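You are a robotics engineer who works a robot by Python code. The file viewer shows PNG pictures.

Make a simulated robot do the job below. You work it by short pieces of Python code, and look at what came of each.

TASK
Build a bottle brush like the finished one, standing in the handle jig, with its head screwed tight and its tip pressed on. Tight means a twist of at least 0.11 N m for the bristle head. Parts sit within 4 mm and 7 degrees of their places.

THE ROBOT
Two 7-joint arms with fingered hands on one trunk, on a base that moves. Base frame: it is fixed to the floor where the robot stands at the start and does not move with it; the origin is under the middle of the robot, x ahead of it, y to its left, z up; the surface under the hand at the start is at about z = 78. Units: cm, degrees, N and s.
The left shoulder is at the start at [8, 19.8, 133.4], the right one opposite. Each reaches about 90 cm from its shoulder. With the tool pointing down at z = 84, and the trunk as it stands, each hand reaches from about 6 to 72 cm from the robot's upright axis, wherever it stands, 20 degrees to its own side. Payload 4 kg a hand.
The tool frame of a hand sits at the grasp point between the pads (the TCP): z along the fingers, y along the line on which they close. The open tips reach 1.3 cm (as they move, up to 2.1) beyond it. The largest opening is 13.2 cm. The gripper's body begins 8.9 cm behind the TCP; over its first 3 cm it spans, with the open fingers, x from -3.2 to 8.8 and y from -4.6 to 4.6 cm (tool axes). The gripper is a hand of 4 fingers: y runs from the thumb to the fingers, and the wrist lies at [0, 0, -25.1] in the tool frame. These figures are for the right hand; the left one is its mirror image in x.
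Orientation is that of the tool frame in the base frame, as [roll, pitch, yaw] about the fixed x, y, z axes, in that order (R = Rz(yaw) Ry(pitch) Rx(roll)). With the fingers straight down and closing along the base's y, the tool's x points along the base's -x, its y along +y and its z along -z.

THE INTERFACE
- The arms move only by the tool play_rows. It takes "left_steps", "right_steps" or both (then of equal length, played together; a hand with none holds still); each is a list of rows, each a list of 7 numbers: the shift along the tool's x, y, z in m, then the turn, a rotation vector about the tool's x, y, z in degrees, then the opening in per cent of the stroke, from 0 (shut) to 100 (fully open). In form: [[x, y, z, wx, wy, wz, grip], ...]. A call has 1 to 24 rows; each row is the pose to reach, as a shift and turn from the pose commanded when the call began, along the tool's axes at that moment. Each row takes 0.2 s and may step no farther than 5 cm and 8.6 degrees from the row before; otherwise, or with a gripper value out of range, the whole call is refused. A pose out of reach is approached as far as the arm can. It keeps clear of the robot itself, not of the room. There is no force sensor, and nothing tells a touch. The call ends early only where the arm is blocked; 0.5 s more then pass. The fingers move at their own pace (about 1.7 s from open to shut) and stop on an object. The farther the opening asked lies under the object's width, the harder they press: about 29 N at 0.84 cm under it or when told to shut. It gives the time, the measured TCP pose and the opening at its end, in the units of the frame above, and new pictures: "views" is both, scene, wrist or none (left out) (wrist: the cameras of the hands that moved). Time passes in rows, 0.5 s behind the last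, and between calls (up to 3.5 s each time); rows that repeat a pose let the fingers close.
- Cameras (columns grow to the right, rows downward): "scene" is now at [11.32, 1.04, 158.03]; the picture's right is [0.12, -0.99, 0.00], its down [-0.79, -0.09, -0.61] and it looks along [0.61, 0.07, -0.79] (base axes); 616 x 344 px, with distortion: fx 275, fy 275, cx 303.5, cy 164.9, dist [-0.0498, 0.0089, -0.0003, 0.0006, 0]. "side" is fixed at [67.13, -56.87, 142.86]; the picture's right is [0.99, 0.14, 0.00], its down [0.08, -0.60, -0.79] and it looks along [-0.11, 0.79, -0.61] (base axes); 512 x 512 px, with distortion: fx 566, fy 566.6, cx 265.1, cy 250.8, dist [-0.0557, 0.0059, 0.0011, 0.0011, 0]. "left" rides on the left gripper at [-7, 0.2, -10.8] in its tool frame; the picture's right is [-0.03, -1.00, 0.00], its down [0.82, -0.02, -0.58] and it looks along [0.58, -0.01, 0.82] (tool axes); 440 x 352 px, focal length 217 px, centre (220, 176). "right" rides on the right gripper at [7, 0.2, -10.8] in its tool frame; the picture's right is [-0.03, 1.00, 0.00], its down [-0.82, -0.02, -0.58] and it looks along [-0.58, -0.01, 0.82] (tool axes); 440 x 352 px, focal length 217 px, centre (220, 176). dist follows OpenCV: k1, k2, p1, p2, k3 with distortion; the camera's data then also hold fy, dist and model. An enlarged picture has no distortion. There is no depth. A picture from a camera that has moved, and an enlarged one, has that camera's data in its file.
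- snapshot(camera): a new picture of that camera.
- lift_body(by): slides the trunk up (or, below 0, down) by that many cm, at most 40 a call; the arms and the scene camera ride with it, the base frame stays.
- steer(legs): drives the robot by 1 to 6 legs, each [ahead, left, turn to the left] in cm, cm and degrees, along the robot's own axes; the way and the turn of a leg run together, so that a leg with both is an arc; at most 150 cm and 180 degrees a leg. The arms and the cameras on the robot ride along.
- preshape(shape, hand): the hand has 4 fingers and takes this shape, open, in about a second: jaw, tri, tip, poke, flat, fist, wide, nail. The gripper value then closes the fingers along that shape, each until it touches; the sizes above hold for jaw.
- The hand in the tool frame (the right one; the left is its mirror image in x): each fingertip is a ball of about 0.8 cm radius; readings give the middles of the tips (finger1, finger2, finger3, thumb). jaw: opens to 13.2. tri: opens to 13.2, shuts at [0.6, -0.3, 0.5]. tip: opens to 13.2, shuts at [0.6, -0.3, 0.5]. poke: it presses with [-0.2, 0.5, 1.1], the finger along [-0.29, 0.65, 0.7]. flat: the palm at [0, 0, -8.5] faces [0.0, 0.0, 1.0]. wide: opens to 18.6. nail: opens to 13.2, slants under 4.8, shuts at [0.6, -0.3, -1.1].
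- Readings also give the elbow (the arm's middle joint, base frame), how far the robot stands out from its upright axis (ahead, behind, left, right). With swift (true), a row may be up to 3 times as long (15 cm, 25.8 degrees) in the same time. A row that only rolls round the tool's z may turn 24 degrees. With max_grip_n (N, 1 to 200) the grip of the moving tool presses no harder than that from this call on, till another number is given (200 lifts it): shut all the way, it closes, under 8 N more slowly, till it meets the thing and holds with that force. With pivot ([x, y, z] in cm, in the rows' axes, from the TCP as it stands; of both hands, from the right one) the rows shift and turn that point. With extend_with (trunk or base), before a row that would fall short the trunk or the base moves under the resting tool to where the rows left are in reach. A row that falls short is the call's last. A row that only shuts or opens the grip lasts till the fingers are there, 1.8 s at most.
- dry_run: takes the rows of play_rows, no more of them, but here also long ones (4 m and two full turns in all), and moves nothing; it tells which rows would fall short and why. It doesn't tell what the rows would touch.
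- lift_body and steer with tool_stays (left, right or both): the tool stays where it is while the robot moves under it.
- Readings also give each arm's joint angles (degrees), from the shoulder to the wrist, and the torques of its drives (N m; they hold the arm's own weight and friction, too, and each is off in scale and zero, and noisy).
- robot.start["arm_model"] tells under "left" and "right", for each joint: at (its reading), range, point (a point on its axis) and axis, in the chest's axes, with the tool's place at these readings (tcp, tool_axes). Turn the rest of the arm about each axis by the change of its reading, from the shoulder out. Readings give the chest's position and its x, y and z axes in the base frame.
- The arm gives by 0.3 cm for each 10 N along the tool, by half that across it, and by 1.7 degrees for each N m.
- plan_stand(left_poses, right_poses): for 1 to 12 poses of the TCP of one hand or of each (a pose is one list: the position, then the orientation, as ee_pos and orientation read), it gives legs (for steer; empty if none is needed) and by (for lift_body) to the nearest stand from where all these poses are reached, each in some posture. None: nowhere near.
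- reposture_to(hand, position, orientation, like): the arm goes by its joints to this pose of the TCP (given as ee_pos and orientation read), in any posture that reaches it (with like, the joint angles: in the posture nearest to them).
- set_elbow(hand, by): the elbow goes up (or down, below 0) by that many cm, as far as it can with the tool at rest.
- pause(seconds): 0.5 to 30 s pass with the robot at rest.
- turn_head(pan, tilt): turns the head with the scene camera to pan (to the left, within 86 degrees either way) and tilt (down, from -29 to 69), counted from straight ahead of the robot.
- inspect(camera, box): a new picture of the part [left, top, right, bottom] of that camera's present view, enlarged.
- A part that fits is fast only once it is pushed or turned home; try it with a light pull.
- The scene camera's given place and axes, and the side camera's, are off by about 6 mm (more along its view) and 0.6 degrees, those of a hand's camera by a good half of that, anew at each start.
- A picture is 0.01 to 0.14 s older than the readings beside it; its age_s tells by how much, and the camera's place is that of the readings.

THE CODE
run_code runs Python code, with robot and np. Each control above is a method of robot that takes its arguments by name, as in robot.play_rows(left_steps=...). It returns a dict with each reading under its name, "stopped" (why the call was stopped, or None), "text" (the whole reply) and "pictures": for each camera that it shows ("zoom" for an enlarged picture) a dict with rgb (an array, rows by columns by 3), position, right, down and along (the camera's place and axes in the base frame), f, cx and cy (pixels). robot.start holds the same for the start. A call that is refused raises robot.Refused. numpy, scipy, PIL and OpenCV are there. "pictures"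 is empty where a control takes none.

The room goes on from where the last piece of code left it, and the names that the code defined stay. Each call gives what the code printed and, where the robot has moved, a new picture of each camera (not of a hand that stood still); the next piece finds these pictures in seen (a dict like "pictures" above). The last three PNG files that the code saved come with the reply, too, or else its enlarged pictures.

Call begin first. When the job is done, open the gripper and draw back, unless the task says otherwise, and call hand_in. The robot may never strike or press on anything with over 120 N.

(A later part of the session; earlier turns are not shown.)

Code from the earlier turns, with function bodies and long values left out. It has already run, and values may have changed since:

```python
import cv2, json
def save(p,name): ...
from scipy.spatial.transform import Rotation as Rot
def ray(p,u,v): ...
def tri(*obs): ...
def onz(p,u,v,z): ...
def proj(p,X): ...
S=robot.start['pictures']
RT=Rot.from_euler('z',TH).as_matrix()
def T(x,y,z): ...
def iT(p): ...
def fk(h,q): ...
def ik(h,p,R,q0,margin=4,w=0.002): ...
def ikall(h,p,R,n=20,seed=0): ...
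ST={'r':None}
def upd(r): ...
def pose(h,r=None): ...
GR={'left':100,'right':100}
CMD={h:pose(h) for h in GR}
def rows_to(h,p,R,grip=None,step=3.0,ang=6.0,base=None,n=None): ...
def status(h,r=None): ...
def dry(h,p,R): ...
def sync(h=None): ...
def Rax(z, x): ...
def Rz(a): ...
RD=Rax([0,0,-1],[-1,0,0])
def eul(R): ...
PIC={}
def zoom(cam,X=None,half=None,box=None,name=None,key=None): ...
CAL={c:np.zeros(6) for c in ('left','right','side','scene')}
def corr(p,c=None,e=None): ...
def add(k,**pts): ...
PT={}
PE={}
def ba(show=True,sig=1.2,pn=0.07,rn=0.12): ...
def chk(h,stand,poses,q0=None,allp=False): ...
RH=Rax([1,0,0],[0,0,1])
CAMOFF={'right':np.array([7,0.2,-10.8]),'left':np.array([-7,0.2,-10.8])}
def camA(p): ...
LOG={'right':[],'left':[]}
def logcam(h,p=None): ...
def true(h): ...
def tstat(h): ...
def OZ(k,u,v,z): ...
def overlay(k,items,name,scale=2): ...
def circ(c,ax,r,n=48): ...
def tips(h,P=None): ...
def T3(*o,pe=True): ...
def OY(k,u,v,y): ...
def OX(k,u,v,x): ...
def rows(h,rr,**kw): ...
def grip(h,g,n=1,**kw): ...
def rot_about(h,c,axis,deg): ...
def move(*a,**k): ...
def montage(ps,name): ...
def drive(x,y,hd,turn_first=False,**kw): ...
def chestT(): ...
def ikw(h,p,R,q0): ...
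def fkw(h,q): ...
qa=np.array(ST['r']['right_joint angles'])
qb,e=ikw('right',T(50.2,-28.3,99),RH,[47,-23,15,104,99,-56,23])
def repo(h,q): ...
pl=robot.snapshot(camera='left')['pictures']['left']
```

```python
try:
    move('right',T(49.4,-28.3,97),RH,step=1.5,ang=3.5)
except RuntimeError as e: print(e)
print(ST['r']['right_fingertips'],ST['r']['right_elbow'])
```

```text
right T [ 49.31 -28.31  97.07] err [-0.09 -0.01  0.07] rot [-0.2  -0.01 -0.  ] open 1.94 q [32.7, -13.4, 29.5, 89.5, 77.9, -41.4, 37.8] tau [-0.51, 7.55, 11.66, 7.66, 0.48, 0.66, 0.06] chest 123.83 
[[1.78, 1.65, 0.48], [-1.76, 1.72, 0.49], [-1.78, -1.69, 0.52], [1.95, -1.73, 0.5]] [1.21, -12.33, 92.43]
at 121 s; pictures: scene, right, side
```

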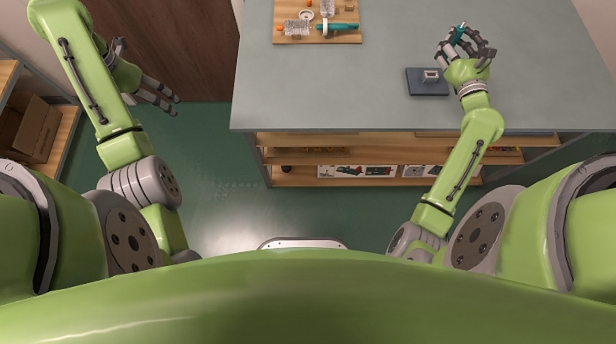

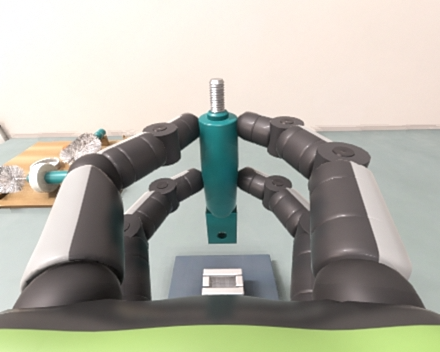

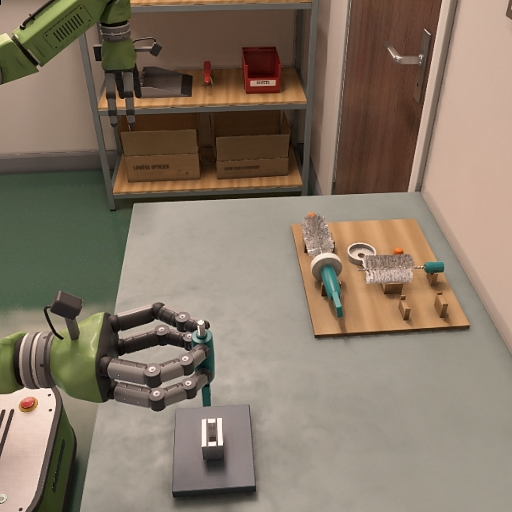

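```python
move('right',T(49.35,-28.32,90.7),RH,step=1.0);upd(robot.pause(seconds=0.7));tstat('right')
zoom('right',box=[177,205,267,277],name='a.png',key='i1')
zoom('side',T(50.15,-28.3,85),45,name='b.png',key='i2')
zoom('right',box=[130,60,310,204],key='i3')
zoom('side',T(50.15,-28.3,92),45,name='c.png',key='i4')
```

```text
right T [ 49.35 -28.46  90.84] err [ 0.   -0.14  0.14] rot [-0.09 -0.03 -0.1 ] open 1.94 q [32.7, -9.3, 19.8, 85.2, 91.2, -38.2, 19.9] tau [-0.1, 8.1, 11.0, 7.29, 0.58, 0.44, -0.01] chest 123.83 
right cam-derived T [ 49.47 -28.33  90.89] vs cmd [ 0.12 -0.01  0.19] [-0.16 -0.02 -0.08]
at 124 s; pictures: scene, right, side, a.png, b.png, c.png
```

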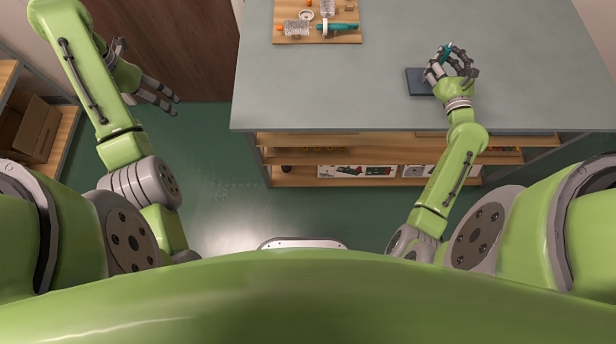

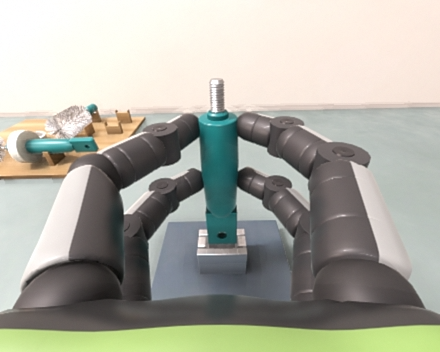

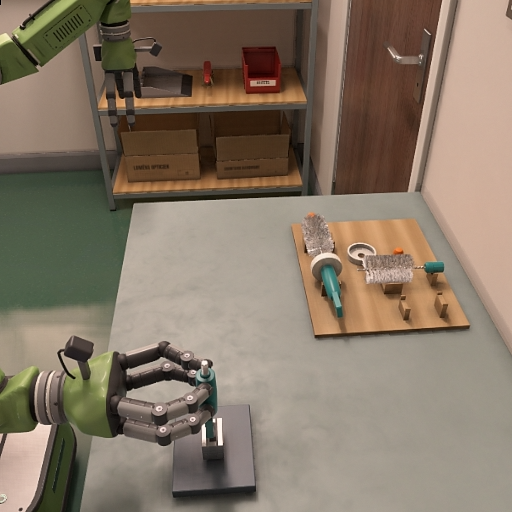

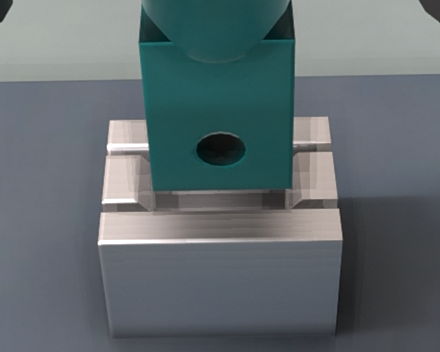

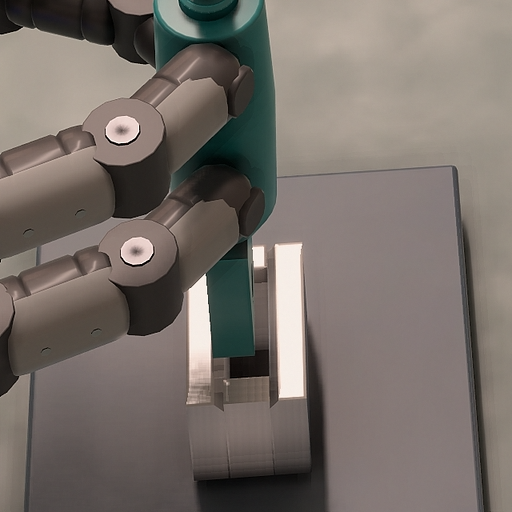

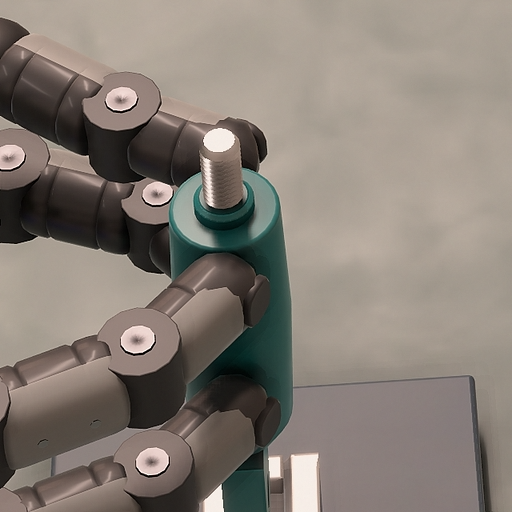

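```python
add('i1',bmm=(342,240),bpm=(328,118),bmp=(99,244),bpp=(109,121),hb=(291,189))
add('i2',bmm=(187,404),bpm=(307,397),bpp=(303,243),hb=(214,357),ppp=(455,166))
add('i3',hs=(212,48));add('i4',hs=(219,140))
ba()
z=iT(PT['hb'])[2]
print('other corners',OZ('i1',153,191,z),OZ('i2',254,356,z))
print('slot inner', OZ('i1',155,209,81.95),OZ('i1',285,207,81.95),OZ('i2',230,378,81.95),OZ('i2',269,377,81.95))
```

```text
rms px 0.6803230710938138 bad [('p2', 'tip', [0.1, 4.5])]
left [0. 0. 0. 0. 0. 0.]
right [-0.02  0.44  0.   -0.1   0.01  0.13]
side [ 0.32  0.01  0.55 -0.2   0.04 -0.08]
scene [ 0.08  0.   -1.32  0.35 -0.06  0.22]
  g1 [ 0.03  0.01  0.03 -0.    0.01  0.03]
  h1 [-0.01 -0.03 -0.04  0.01 -0.02  0.02]
  h2 [-0.02  0.01  0.   -0.01 -0.02  0.01]
  i1 [ 0.01  0.02  0.02 -0.01  0.02 -0.02]
  i3 [ 0.  0.  0. -0.  0.  0.]
  j1 [ 0.01  0.04  0.01 -0.05  0.05 -0.1 ]
  j2 [ 0.01  0.01 -0.02  0.    0.03 -0.02]
  j3 [-0.01 -0.01 -0.02  0.01 -0.02  0.  ]
  p1 [-0.02 -0.   -0.    0.01 -0.02  0.03]
  p2 [ 0.01  0.02  0.02 -0.02  0.01  0.02]
  s1 [-0.02 -0.02 -0.01  0.04 -0.04  0.03]
  s2 [ 0.   -0.01 -0.    0.02  0.01 -0.  ]
  z2 [ 0.   -0.01 -0.    0.05  0.01  0.01]
  zc [-0.    0.01 -0.01 -0.03 -0.02 -0.  ]
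bmm [ 48.87 -30.28  82.47]
bmp [ 48.88 -26.34  82.45]
bpm [ 51.44 -30.3   82.45]
bpp [ 51.45 -26.33  82.43]
f1 [78.86 -3.62 81.7 ]
f4 [78.87 -9.41 81.55]
ffm [88.33 -7.6  82.27]
ffp [88.34 -5.32 82.26]
fnm [84.89 -7.54 82.28]
fnp [84.92 -5.3  82.32]
gh [77.4   8.63 79.2 ]
hb [ 49.49 -29.49  82.97]
hole [87.3  -6.45 82.28]
hs [ 50.04 -28.28  95.19]
pmm [ 45.21 -34.22  79.65]
pmp [ 45.2  -22.44  79.7 ]
ppm [ 55.1  -34.22  79.59]
ppp [ 55.08 -22.37  79.55]
sock [86.49  1.3  81.78]
stud [76.16 -6.45 81.9 ]
tip [83.66  7.53 81.01]
wire [74.89  1.57 81.81]
other corners [ 49.5  -27.23  82.97] [ 50.35 -29.54  82.97]
slot inner [ 49.91 -27.19  81.95] [ 49.9  -29.44  81.95] [ 49.77 -29.35  81.95] [ 50.62 -29.4   81.95]
at 124 s; pictures: none, as the robot has not moved
```

```python
c=T(49.92,-28.38,82.97);p,R=CMD['right'];Q=Rot.from_rotvec(T(0.45,-0.55,0),degrees=True).as_matrix()
p=c+Q@(p-c)+T(0.24,0.07,0);R=Q@R
move('right',p,R,quiet=True)
move('right',p+T(0,0,-0.5),R,step=0.25);upd(robot.pause(seconds=0.5))
zoom('right',box=[183,212,257,271],name='a.png',key='i5')
zoom('side',box=PIC['i2']['box'],name='b.png',key='i6')
```

```text
right T [ 49.57 -28.29  90.29] err [0.05 0.02 0.1 ] rot [-0.11  0.05 -0.1 ] open 1.94 q [32.5, -8.4, 18.5, 84.5, 93.5, -37.7, 17.7] tau [0.22, 8.69, 10.67, 7.24, 0.53, 0.32, 0.02] chest 123.83
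at 126 s; pictures: scene, right, side, a.png, b.png
```

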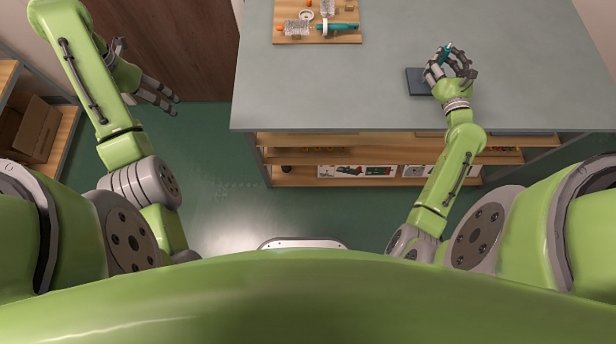

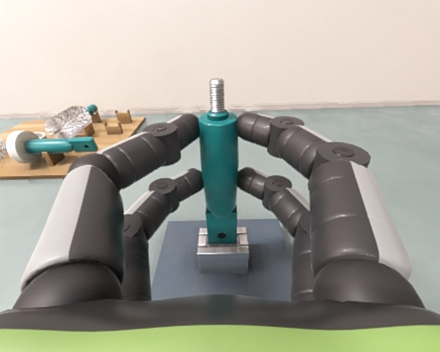

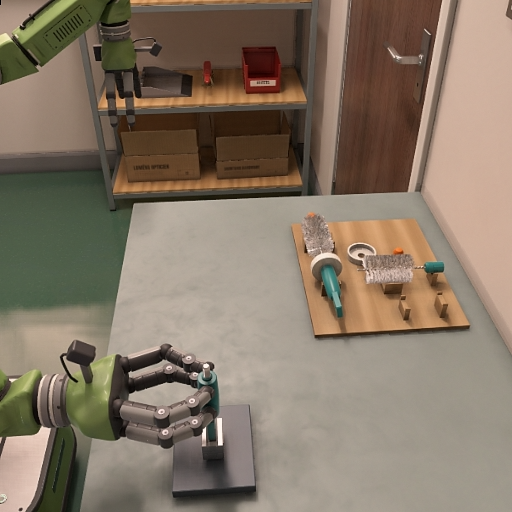

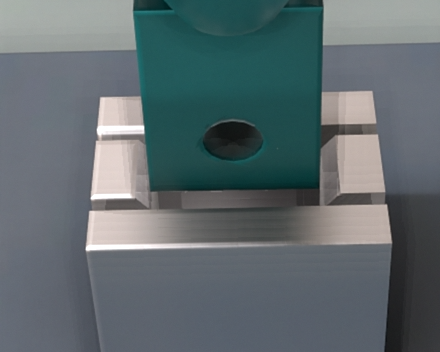

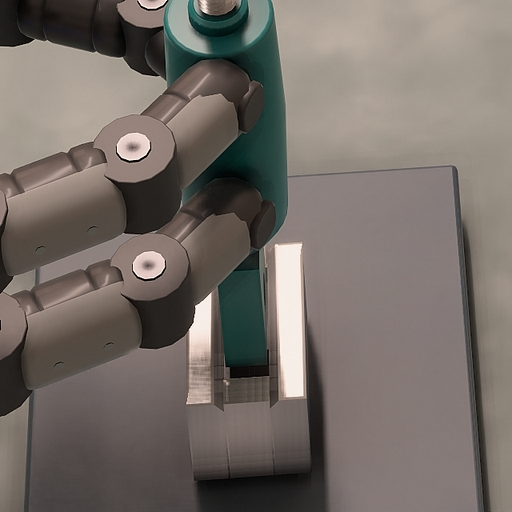

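```python
move('right',CMD['right'][0]+T(0.02,-0.02,-1.2),step=0.15);print(ST['r']['right_fingertips'])
a=zoom('right',box=[130,60,310,204]);b=zoom('right',box=[177,205,267,277])
montage([PIC['i3'],a],'a.png');save(b,'b.png')
zoom('side',box=PIC['i2']['box'],name='c.png')
```

```text
right T [ 49.49 -28.39  89.17] err [-0.04 -0.05  0.18] rot [-0.13  0.04  0.1 ] open 1.95 q [32.6, -7.4, 16.7, 83.4, 96.5, -37.7, 14.1] tau [0.01, 7.92, 10.76, 7.48, 0.55, 0.32, -0.03] chest 123.83 
[[1.78, 1.65, 0.48], [-1.77, 1.7, 0.45], [-1.78, -1.69, 0.52], [1.95, -1.73, 0.5]]
at 128 s; pictures: scene, right, side, a.png, b.png, c.png
```

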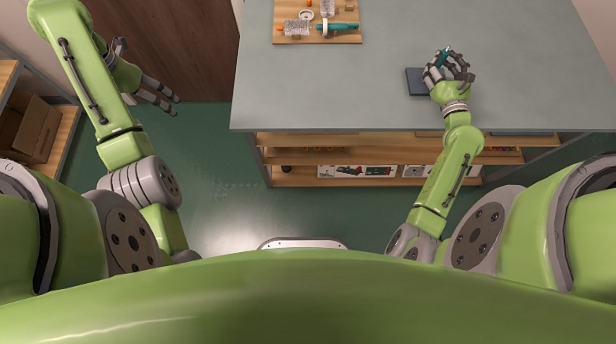

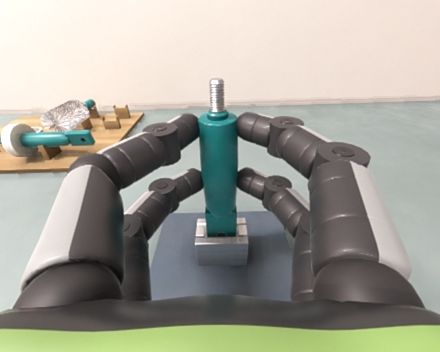

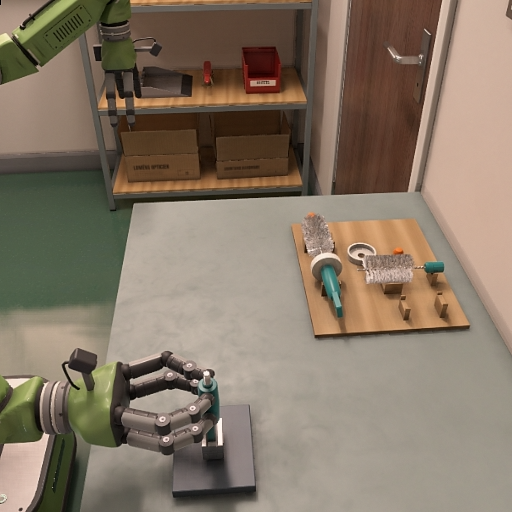

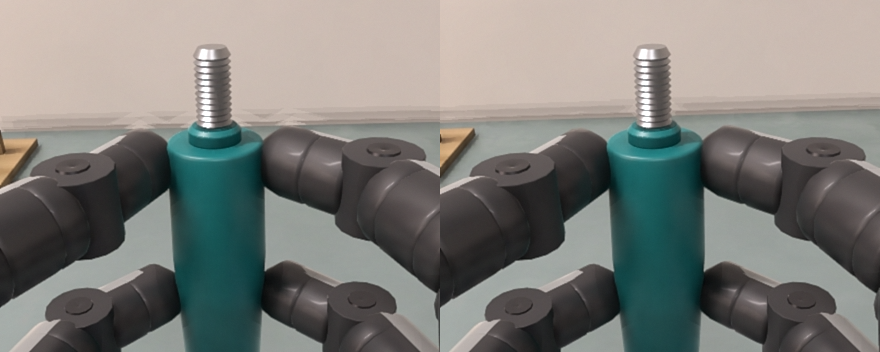

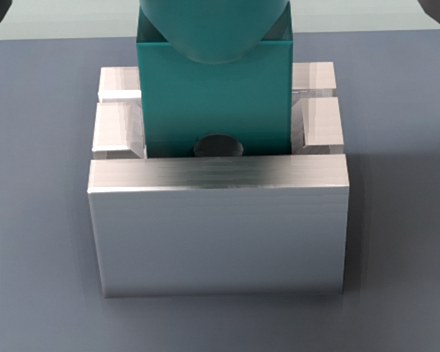

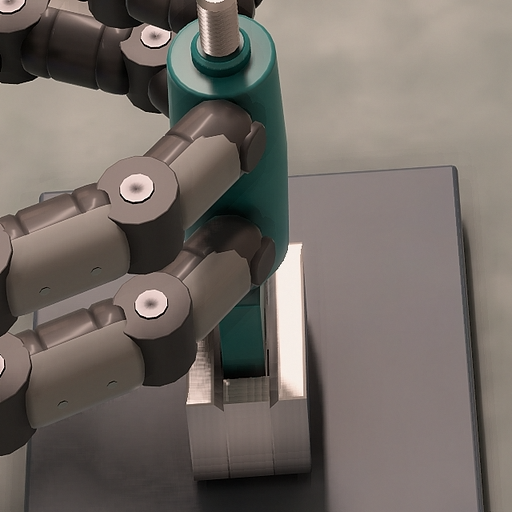

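```python
ims=[]
for dz in (1.4,0.25,0.2):
    move('right',CMD['right'][0]+T(0,0,-dz),step=0.15)
    ims.append(zoom('right',box=[175,65,265,137]))
montage(ims,'a.png')
zoom('right',box=[177,190,267,262],name='b.png',key='i7')
zoom('side',box=PIC['i2']['box'],name='c.png',key='i8')
```

```text
right T [ 49.44 -28.43  87.86] err [-0.09 -0.09  0.27] rot [-0.11  0.05 -0.  ] open 1.95 q [32.5, -6.1, 14.4, 81.9, 100.3, -37.6, 9.6] tau [0.32, 8.34, 10.17, 7.33, 0.57, 0.12, 0.05] chest 123.83 
right T [ 49.5  -28.32  87.72] err [-0.04  0.02  0.38] rot [-0.26  0.09 -0.1 ] open 1.95 q [32.5, -5.9, 14.1, 81.8, 100.9, -37.6, 8.9] tau [0.46, 6.66, 8.57, 5.85, 0.16, 0.12, -0.01] chest 123.84 
right T [ 49.52 -28.31  87.69] err [-0.02  0.02  0.55] rot [-0.28 -0.13 -0.  ] open 1.95 q [32.5, -5.6, 13.9, 81.6, 101.4, -37.5, 8.2] tau [0.09, 5.45, 6.93, 4.63, -0.24, 0.06, 0.02] chest 123.93
at 131 s; pictures: scene, right, side, a.png, b.png, c.png
```

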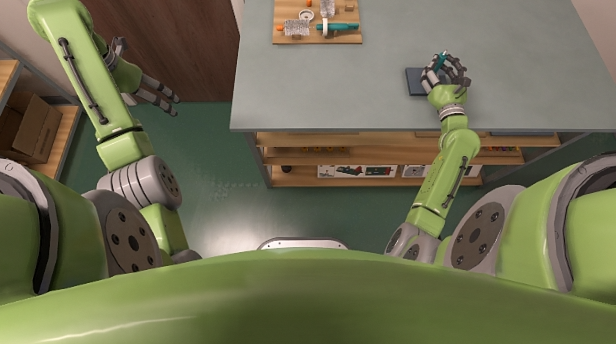

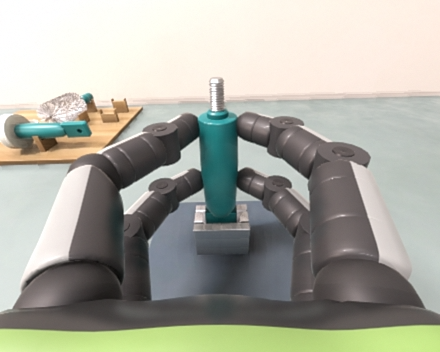

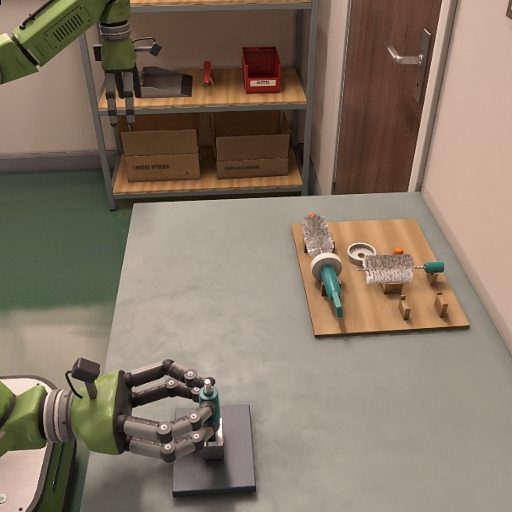

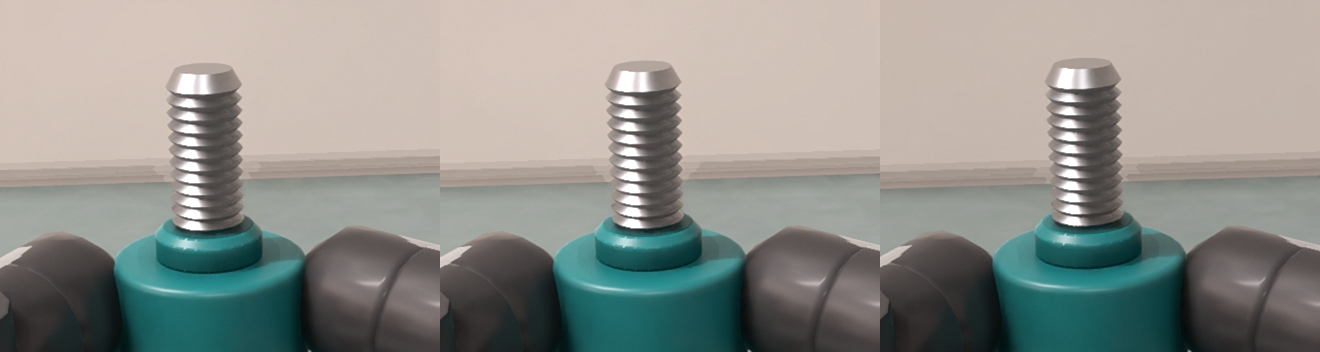

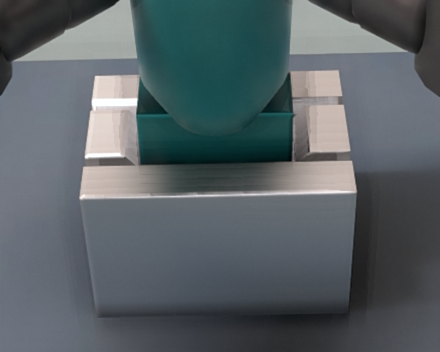

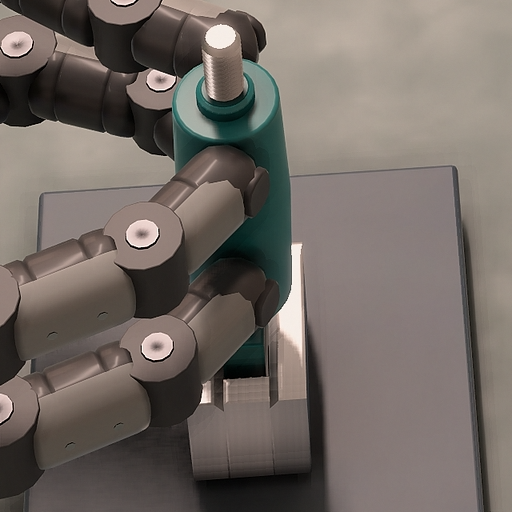

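```python
PIC['i9']=ims[2]
add('i9',hs2=(203.5,63));add('i8',hs2=(222,36),bmm=(187,404),bpm=(307,397))
add('i7',bmp=(80,198),bmm=(356,193),bpp=(93,76),bpm=(340,71))
ba(show=False)
for n in ('hs','hb','hs2','bmm','bpp','pmm','pmp','ppm','ppp'): print(n,iT(PT[n]))
print('flat shoulder',OX('i7',138,114,49.72),OX('i7',292,113,49.72),'block foot',OX('i7',97,316,48.87),OX('i7',349,314,48.87))
print(CAL)
```

```text
hs [ 50.04 -28.3   95.2 ]
hb [ 49.48 -29.48  82.94]
hs2 [ 50.21 -28.25  91.98]
bmm [ 48.86 -30.27  82.43]
bpp [ 51.44 -26.31  82.4 ]
pmm [ 45.2  -34.21  79.61]
pmp [ 45.19 -22.44  79.68]
ppm [ 55.09 -34.21  79.54]
ppp [ 55.07 -22.36  79.51]
flat shoulder [ 49.72 -27.17  83.22] [ 49.72 -29.4   83.17] block foot [ 48.87 -26.33  79.7 ] [ 48.87 -30.3   79.62]
{'left': array([0., 0., 0., 0., 0., 0.]), 'right': array([-0.01,  0.41,  0.05, -0.11,  0.01,  0.11]), 'side': array([ 0.32,  0.02,  0.54, -0.2 ,  0.03, -0.06]), 'scene': array([ 0.07,  0.01, -1.27,  0.34, -0.07,  0.22])}
at 131 s; pictures: none, as the robot has not moved
```

```python
move('right',CMD['right'][0]+T(0,0,0.3),step=0.15)
rows('right',[[0,0,0,0,0,0,g] for g in (18,22,28,36,45)]);GR['right']=45
move('right',CMD['right'][0]+T(-4,0,1),step=1)
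zoom('right',T(50.15,-28.3,87),75,name='a.png',key='u1')
zoom('side',T(50.15,-28.3,87),55,name='b.png',key='u2')
move('right',T(43,-28.3,101),RH,step=2)
```

```text
right T [ 49.54 -28.3   87.72] err [0.01 0.03 0.28] rot [-0.18 -0.09 -0.2 ] open 1.95 q [32.5, -5.8, 14.2, 81.7, 100.7, -37.5, 9.0] tau [-0.12, 6.74, 8.99, 6.33, 0.2, 0.11, -0.05] chest 123.92 
right T [ 45.5  -28.39  88.46] err [-0.04 -0.06  0.02] rot [-0.16  0.14 -0.1 ] open 5.87 q [36.4, -13.0, 16.6, 88.4, 98.9, -42.1, 14.0] tau [0.54, 6.77, 9.67, 7.43, 0.65, 0.08, 0.01] chest 123.89 
right T [ 42.92 -28.41 101.06] err [-0.08 -0.11  0.06] rot [-0.22 -0.33 -0.1 ] open 5.87 q [39.3, -23.6, 34.0, 102.2, 78.7, -51.3, 46.3] tau [-0.15, 6.39, 10.07, 6.78, 0.59, 0.74, -0.02] chest 123.89
at 139 s; pictures: scene, right, side, a.png, b.png
```

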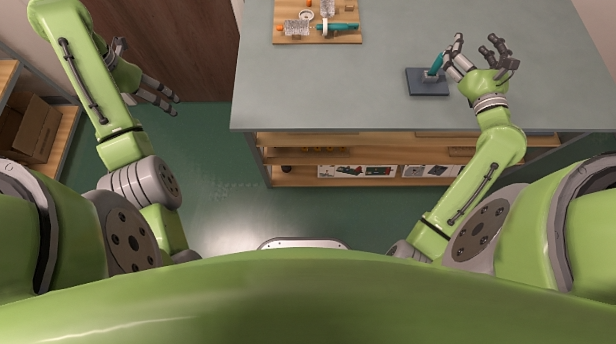

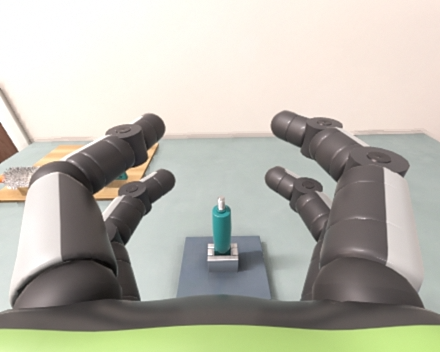

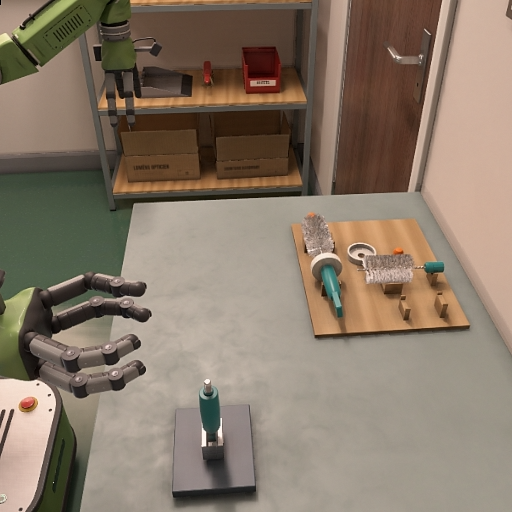

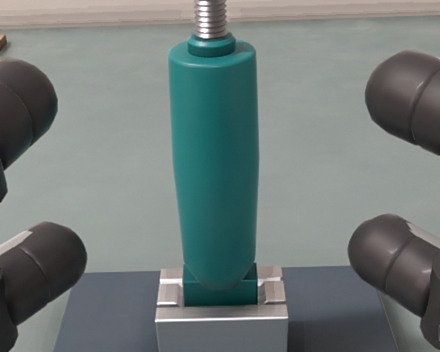

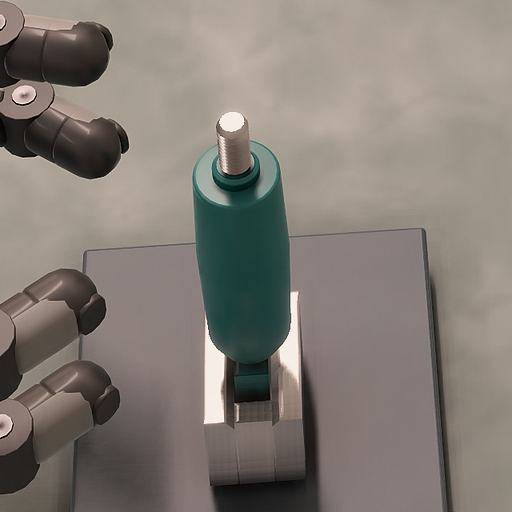

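```python
r=upd(robot.turn_head(pan=-55,tilt=60));ps=r['pictures']['scene'];save(ps,'a.png')
for uv in [(462,322),(616,292),(490,344)]:
    print([iT(onz(S['scene'],*uv,z)) for z in (0,15,30)])
print(ST['r']['left_joint angles'],iT(pose('left')[0]))
RDL=Rax([0,0,-1],[1,0,0])
for st in [(7,-10,-20,122),(7,-10,-20,135)]:
    print(st);chk('left',st,[('guard',(77.4,8.9,80.3),RD),('guard',(77.4,8.9,80.3),RDL),('guard90',(77.4,8.9,80.3),Rz(90)@RD),('tip',(83.6,7.8,81),RD),('jig',(50.2,-28.3,95),RD),('jigtop',(50.2,-28.3,106),RD)])
```

```text
[array([ 22.08, -84.76,   0.  ]), array([ 21.06, -76.86,  15.  ]), array([ 20.03, -68.95,  30.  ])]
[array([  24.23, -178.53,    0.  ]), array([  23.  , -161.73,   15.  ]), array([  21.77, -144.93,   30.  ])]
[array([ 10.84, -94.52,   0.  ]), array([ 10.88, -85.69,  15.  ]), array([ 10.92, -76.86,  30.  ])]
[26.6, -12.0, 85.4, 45.0, 75.0, -164.7, 138.3] [32.73 48.84 92.17]
(7, -10, -20, 122)
guard [  23.   31.   37.   30.   42. -122.  129.] 0.0 elbow [ 46.73   7.17 104.64]
guard [  23.   34.   25.   43.   46. -128.  -48.] 0.0 elbow [ 46.85   7.18 102.59]
guard90 [ 35.  14.  64.   6.  40. -87. 168.] 15.76 elbow [ 41.79  11.14 105.86]
tip [  22.   66.    1.   20.   33. -104.  121.] 0.02 elbow [ 53.38   6.8  111.71]
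jig [ -23.    7.   91.    6.   48. -127.  168.] 10.12 elbow [ 34.5   -6.8  111.39]
jigtop [ -23.   18.   91.    6.   53. -135.  168.] 14.92 elbow [ 35.92  -7.7  114.96]
(7, -10, -20, 135)
guard [ 23.  44.  10.  22.  27. -91. 114.] 0.01 elbow [ 48.6    7.28 116.03]
guard [ 23.  44.   7.  26.  28. -93. -65.] 0.01 elbow [ 48.39   7.26 115.45]
guard90 [ 31.  73. -22.   6.  31. -62. 168.] 8.93 elbow [ 52.    11.66 122.19]
tip [ 22.  64. -12.  19.  23. -80. 111.] 3.25 elbow [ 51.9    6.75 120.41]
jig [ -26.   -5.   91.    6.   39. -111.  168.] 4.13 elbow [ 32.    -5.48 120.73]
jigtop [ -24.    5.   91.    6.   47. -125.  168.] 9.21 elbow [ 34.16  -6.62 123.79]
at 140 s; pictures: scene, right, side, a.png
```

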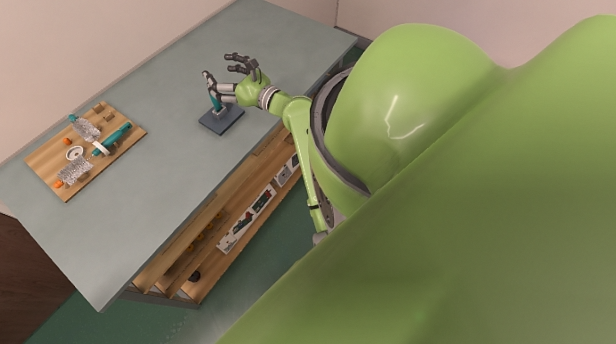

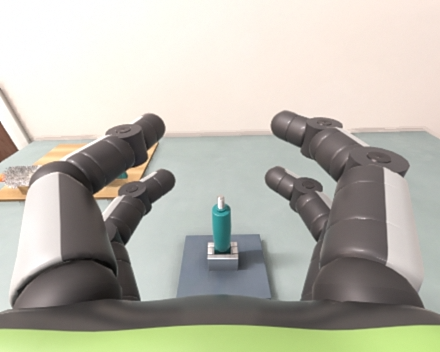

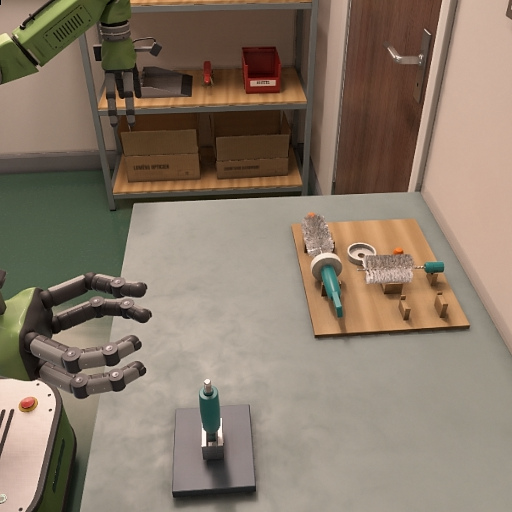

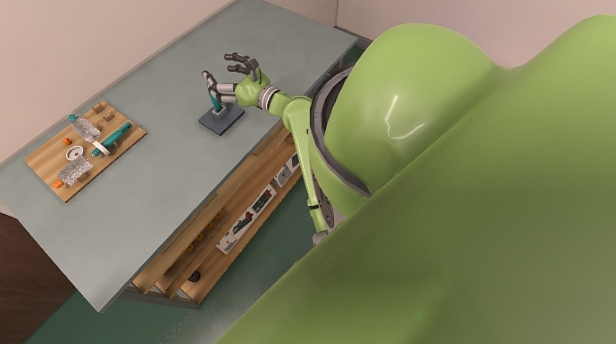

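```python
upd(robot.turn_head(pan=10,tilt=52))
upd(robot.lift_body(by=4));sync()
def roll(h,deg,step=15,**kw):
    # about the tool's own z
    while abs(deg)>1e-6:
        d=float(np.clip(deg,-170,170));n=int(np.ceil(abs(d)/step))
        r=rows(h,[[0,0,0,0,0,d*(i+1)/n,GR[h]] for i in range(n)],**kw)
        CMD[h]=(CMD[h][0],CMD[h][1]@Rz(d));deg-=d
        if r['stopped']: print('STOP',r['stopped']);break
    return r
roll('left',150);status('left')
drive(7,-10,-20,turn_first=True);status('left');status('right')
```

```text
left T [32.92 48.78 96.31] err [-0.01  0.    0.02] rot [ 0.04 -0.4  -0.2 ] open 13.06 q [26.7, -12.1, 85.8, 45.0, 75.6, -165.1, -11.4] tau [-0.1, 10.71, 12.1, 6.43, -0.28, 0.31, 0.02] chest 127.68 
robot at [  7.05 -10.11   0.  ] -20.0 None chest 127.67
left T [63.48 10.6  96.25] err [0. 0. 0.] rot [0. 0. 0.] open 13.06 q [26.7, -12.1, 85.9, 44.9, 75.5, -165.1, -11.1] tau [0.64, 10.51, 12.17, 6.99, -0.04, 0.2, -0.01] chest 127.67 
right T [ 46.44 -65.31 105.09] err [0. 0. 0.] rot [0. 0. 0.] open 5.87 q [39.3, -23.8, 34.8, 102.2, 77.7, -52.0, 48.0] tau [0.62, 5.25, 10.48, 7.62, 0.61, 0.65, 0.02] chest 127.67
at 149 s; pictures: scene, right, left, side
```

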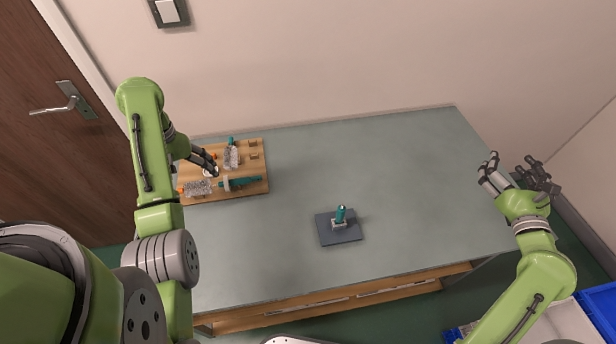

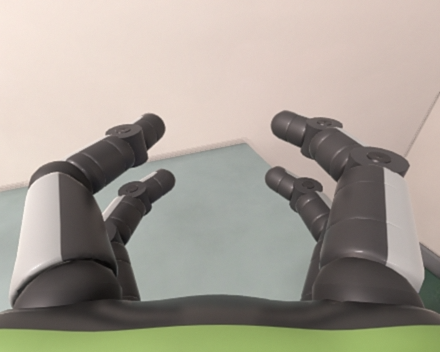

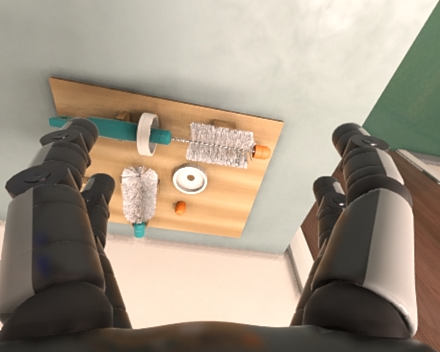

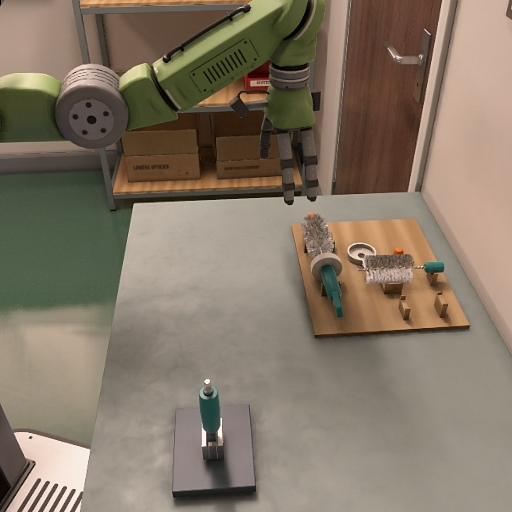

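```python
zoom('left',box=[115,100,205,172],name='a.png',key='l0')
move('left',T(75,8.9,90),RDL)
zoom('left',T(79,7,80),75,name='b.png',key='l1')
move('left',T(79,10.5,90),Rz(70)@RDL)
zoom('left',T(79,7,80),75,name='c.png',key='l2')
move('left',T(78,7,90),Rz(-70)@RDL)
zoom('left',T(79,7,80),75,key='l3')
montage([PIC['l2'],PIC['l3']],'c.png')
```

```text
left T [75.02  8.79 89.93] err [ 0.02 -0.11 -0.07] rot [-0.2 -0.1  0.1] open 13.06 q [23.4, 21.4, 49.8, 34.8, 50.0, -134.2, -43.4] tau [-0.23, 17.31, 12.24, 7.45, -0.02, 0.18, 0.0] chest 127.88 
left T [78.95 10.52 90.01] err [-0.05  0.02  0.01] rot [-0.07 -0.19 -0.3 ] open 13.06 q [24.8, 35.7, 44.9, 16.6, 40.9, -119.6, 15.9] tau [-0.37, 20.24, 12.24, 6.83, -0.08, 0.32, 0.02] chest 127.88 
left T [78.17  6.98 90.  ] err [ 0.17 -0.02  0.  ] rot [ 0.03 -0.09 -0.3 ] open 13.06 q [21.2, 33.7, 34.4, 37.8, 49.9, -134.1, -111.5] tau [0.0, 18.98, 12.15, 7.33, -0.16, 0.26, 0.05] chest 127.3
at 160 s; pictures: scene, right, left, side, a.png, b.png, c.png
```

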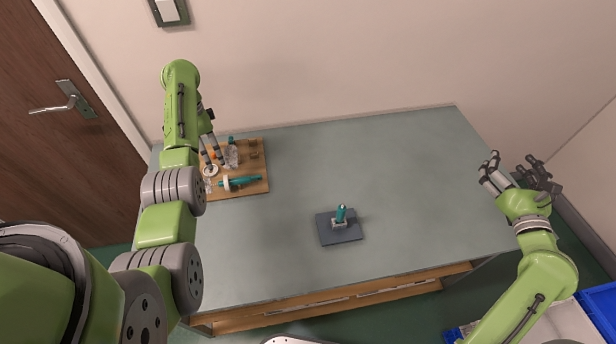

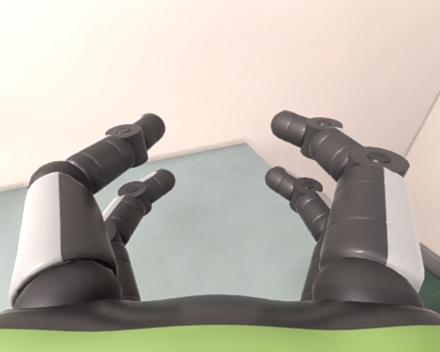

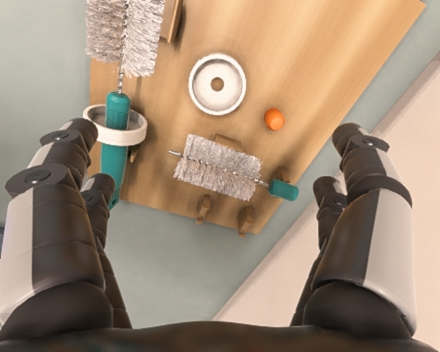

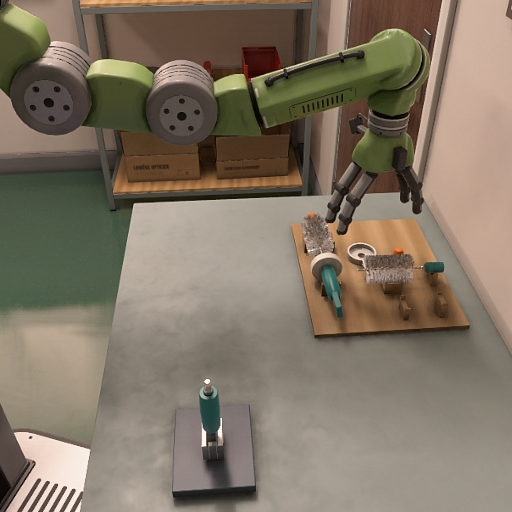

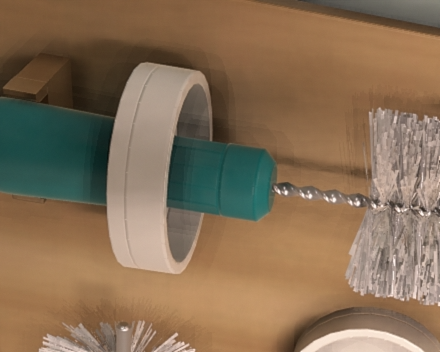

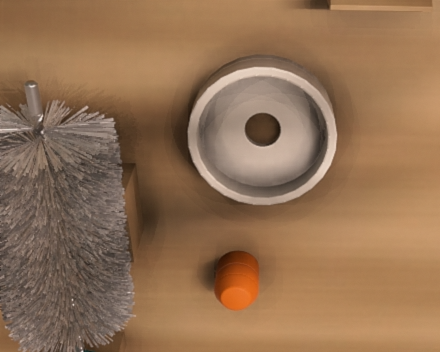

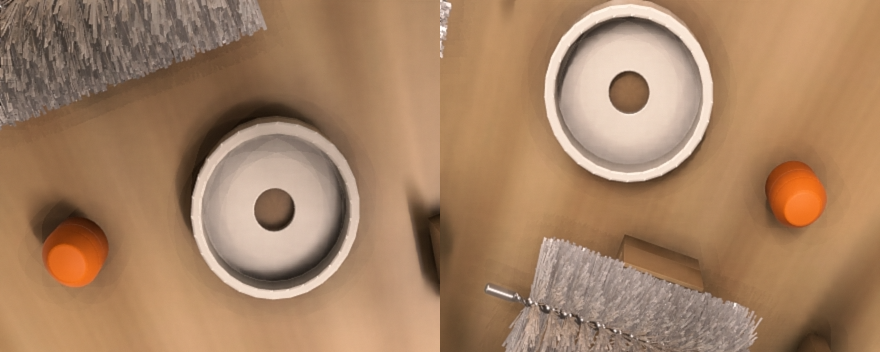

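```python
zoom('side',box=[335,222,421,308],name='a.png',key='l4')
def fitcirc(k,pts):
    pts=np.array(pts,np.float32);(cx,cy),(a,b),an=cv2.fitEllipse(pts);return cx,cy,a,b
```

```text
at 160 s; pictures: a.png
```

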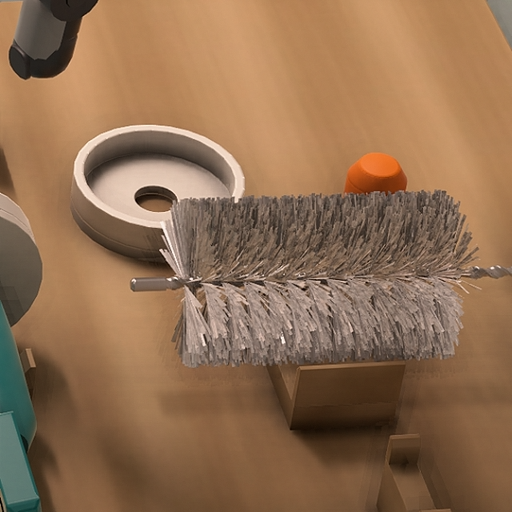

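```python
add('l1',gh2=(263,129.5),gr2=(263.5,136),tip2=(237,298),wire2=(31,84))
add('l2',gh2=(274.5,209.5),gr2=(275.5,210),tip2=(65,260))
add('l3',gh2=(189,92.5),gr2=(188.5,93),tip2=(362,209),wire2=(48,288))
add('l4',gh2=(156,199),gr2=(159,177),tip2=(379,165),wire2=(133,285))
ba(show=False);print(CAL)
for n in ('gh2','gr2','tip2','wire2'): print(n,iT(PT[n]))
for k in ('l1','l2','l3'): print(PE[k])
zr=iT(PT['gr2'])[2]
print('rim',OZ('l2',192,210,zr),OZ('l2',359,210,zr),'inner',OZ('l2',204,210,zr),OZ('l2',347,210,zr))
zh=iT(PT['gh2'])[2]
print('hole',OZ('l2',254,209,zh),OZ('l2',295,209,zh))
print('board at guard foot',OY('l4',157,259,iT(PT['gr2'])[1]-2.5))
print('tip dia',OZ('l1',215,280,80),OZ('l1',259,280,80))
```

```text
{'left': array([ 0.26,  0.05,  0.17, -0.07, -0.01,  0.49]), 'right': array([-0.01,  0.41,  0.09, -0.13, -0.  ,  0.12]), 'side': array([ 0.32, -0.01,  0.53, -0.23,  0.07, -0.04]), 'scene': array([ 0.07,  0.  , -1.28,  0.34, -0.06,  0.22])}
gh2 [77.48  8.88 79.18]
gr2 [77.44  8.91 79.92]
tip2 [83.93  7.86 80.84]
wire2 [75.    1.85 81.71]
[-0.   -0.05 -0.03  0.04 -0.03  0.06]
[ 0.03  0.03  0.03 -0.03  0.03  0.02]
[-0.01  0.02  0.01 -0.02 -0.01 -0.01]
rim [79.86  7.97 79.92] [75.    9.66 79.92] inner [79.51  8.09 79.92] [75.35  9.54 79.92]
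hole [78.1   8.72 79.18] [76.86  9.15 79.18]
board at guard foot [76.99  6.41 78.82]
tip dia [83.67  6.98 80.  ] [83.65  8.76 80.  ]
at 160 s; pictures: none, as the robot has not moved
```

```python
def OT(k,u,v,x):  # point on plane tool-x = x, in the tool frame of that picture
    p=PIC[k];h=p['cam'];Rc=Rot.from_matrix([l[1] for l in LOG[h]]).mean().as_matrix()
    R=camA(p)@Rc.T;t=np.array(p['position'])-R@CAMOFF[h]
    o,d=ray(corr(p),u,v);o=R.T@(o-t);d=R.T@d;return o+d*(x-o[0])/d[0]
move('left',T(77.45,8.9,90),Rz(37)@RDL,grip=35,hold=6);print(ST['r']['left_fingertips'],ST['r']['left_opening'])
zoom('left',box=[0,0,440,352],name='a.png',key='f1')
zoom('left',box=[200,90,400,250],name='b.png',key='f2')
zoom('side',T(77.45,8.9,94),50,name='c.png',key='f3')
```

```text
left T [77.41  8.83 90.01] err [-0.04 -0.07  0.01] rot [-0.16 -0.12  0.  ] open 4.58 q [23.2, 28.8, 50.1, 22.5, 44.7, -126.2, -11.5] tau [-0.63, 19.39, 12.16, 6.7, -0.09, 0.23, 0.01] chest 127.2 
[[-1.79, 3.14, 0.55], [1.74, 3.03, 0.48], [1.82, -3.08, 0.55], [-1.78, -3.05, 0.53]] 4.58
at 165 s; pictures: scene, left, side, a.png, b.png, c.png
```

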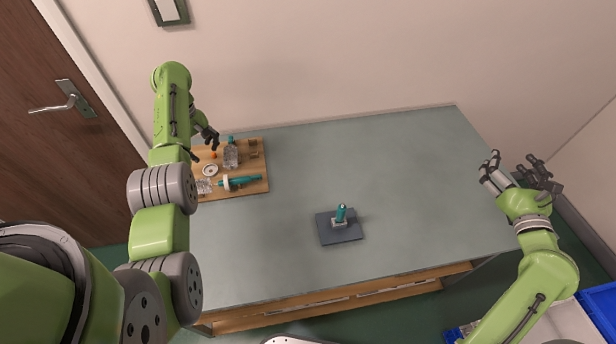

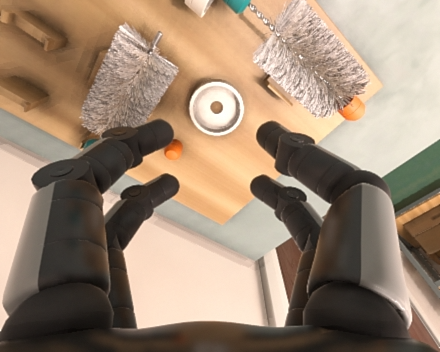

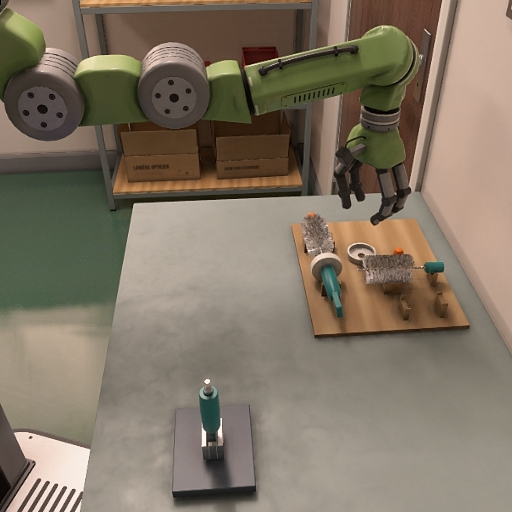

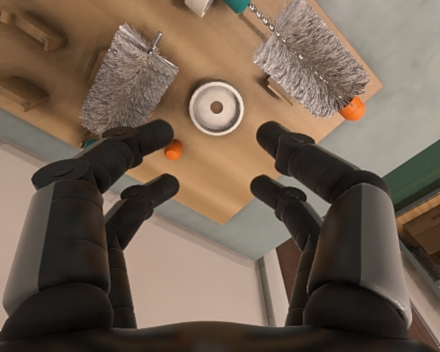

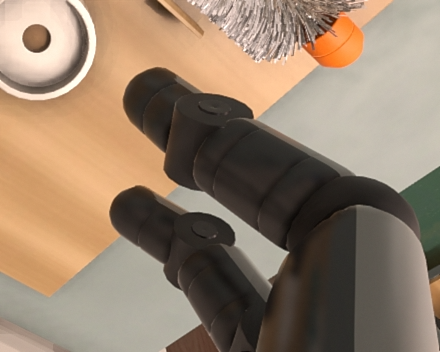

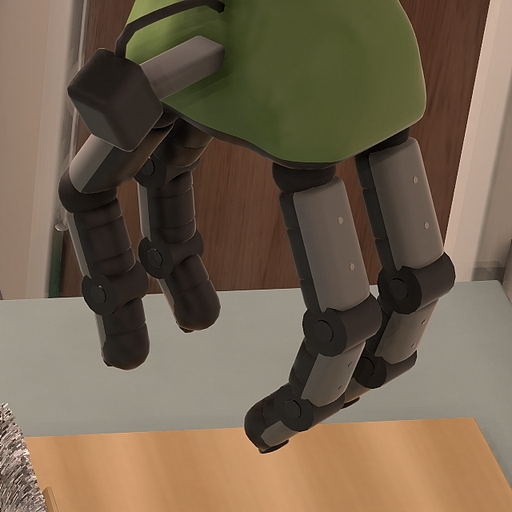

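```python
print('thumb dj',OT('f2',210,105,-2.75),'f3 dj',OT('f2',204,230,0.85),'f1 dj',OT('f1',120,131,-2.75),'f1 mj',OT('f1',58,166,-2.85),'tip',OT('f2',152,98,-1.8),OT('f2',136,210,1.8))
# finger model (tool frame) for tip y = yt
def fingerpts(yt,dj,mj):
    out=[]
    for sx in (-1.8,1.8):
        for sy in (-1,1):
            ch=[(yt,0.5,0.82),(yt+dj[0],dj[1],1.0),(yt+mj[0],mj[1],1.1),(3.5,-8.5,1.1)]
            for a,b in zip(ch[:-1],ch[1:]):
                for t in np.linspace(0,1,6):
                    v=np.array(a)*(1-t)+np.array(b)*t;out.append((sx,sy*v[0],v[1],v[2]))
    return np.array(out)
```

```text
thumb dj [-2.75 -3.5  -1.9 ] f3 dj [ 0.85 -4.26 -1.51] f1 dj [-2.75  4.36 -1.49] f1 mj [-2.85  5.24 -4.59] tip [-1.8  -2.92  0.48] [ 1.8  -2.99  0.5 ]
at 165 s; pictures: none, as the robot has not moved
```

```python
print('sample sock',OZ('f1',247,8,81.8),'tip',OZ('f1',352,108,81.8),'rest',OZ('f1',268,80,80.4),OZ('f1',292,104,80.4),'head rest',OZ('l3',185,236,80.4),OZ('l3',258,262,80.4))
def sd_cyl(P,a,b,r):
    a=np.array(a,float);b=np.array(b,float);L=np.linalg.norm(b-a);u=(b-a)/L;t=(P-a)@u;d=np.linalg.norm(P-a-np.outer(t,u),axis=1)-r;e=np.maximum(-t,t-L)
    return np.where((d>0)|(e>0),np.hypot(np.maximum(d,0),np.maximum(e,0)),np.maximum(d,e))
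def sd_box(P,lo,hi):
    q=np.maximum(np.array(lo)-P,P-np.array(hi));return np.linalg.norm(np.maximum(q,0),axis=1)+np.minimum(q.max(1),0)
OB={'head':lambda P:sd_cyl(P,(76.2,1.8,81.75),(84.4,1.65,81.75),2.45),'wire':lambda P:sd_cyl(P,(75,1.85,81.7),(77,1.8,81.7),.2),'hrest':lambda P:sd_box(P,(78.8,-1,78),(81.9,4.6,80.6)),
 'sbr':lambda P:sd_cyl(P,(69.8,8.5,81.8),(69.6,17.3,81.8),2.45),'sguard':lambda P:sd_cyl(P,(69.85,2.5,81.8),(69.85,3.9,81.8),2.6),'ssock':lambda P:sd_cyl(P,(69.85,3,81.8),(69.85,6,81.8),1.0),
 'srest':lambda P:sd_box(P,(67.3,11,78),(72.8,14.7,80.6)),'tip':lambda P:sd_cyl(P,(83.9,7.86,78),(83.9,7.86,80.85),.9)}
F=fingerpts(3.1,(1.25,-1.5),(2.2,-4.6))
for yaw in range(-90,91,10):
    R=RT.T@Rz(yaw)@RDL;best={}
    for dz in (0,1,2,3,4):
        P=F[:,:3]@R.T+[77.45,8.9,80.25+dz]
        for k,f in OB.items(): best[k]=min(best.get(k,9),(f(P)-F[:,3]).min())
    print(yaw,{k:round(float(v),2) for k,v in sorted(best.items(),key=lambda kv:kv[1])[:3]})
```

```text
sample sock [70.13  5.75 81.8 ] tip [69.62 17.61 81.8 ] rest [72.57 10.6  80.4 ] [72.67 13.84 80.4 ] head rest [78.89  4.69 80.4 ] [81.65  4.68 80.4 ]
-90 {'sbr': -0.29, 'srest': -0.0, 'tip': 0.61}
-80 {'sbr': -0.53, 'srest': 0.26, 'tip': 0.31}
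-70 {'sbr': -0.63, 'tip': 0.35, 'srest': 0.87}
-60 {'sbr': -0.46, 'tip': 0.73, 'head': 0.75}
-50 {'head': 0.06, 'sbr': 0.29, 'tip': 1.34}
-40 {'head': -0.73, 'sbr': 1.05, 'hrest': 1.29}
-30 {'head': -1.11, 'hrest': 0.69, 'sguard': 1.1}
-20 {'head': -1.14, 'hrest': 0.05, 'sguard': 1.15}
-10 {'head': -1.03, 'hrest': -0.46, 'sguard': 1.59}
0 {'head': -0.78, 'hrest': -0.36, 'wire': 1.39}
10 {'head': -1.07, 'hrest': -0.04, 'wire': 1.18}
20 {'head': -1.15, 'hrest': 0.34, 'srest': 0.75}
30 {'head': -1.08, 'hrest': 0.12, 'srest': 0.29}
40 {'head': -0.88, 'hrest': -0.45, 'sbr': -0.01}
50 {'head': -0.54, 'hrest': -0.36, 'sbr': -0.36}
60 {'sbr': -0.57, 'head': -0.06, 'hrest': -0.04}
70 {'sbr': -0.64, 'hrest': 0.41, 'head': 0.52}
80 {'sbr': -0.27, 'srest': 0.23, 'hrest': 0.96}
90 {'sbr': -0.29, 'srest': -0.0, 'tip': 0.61}
at 165 s; pictures: none, as the robot has not moved
```

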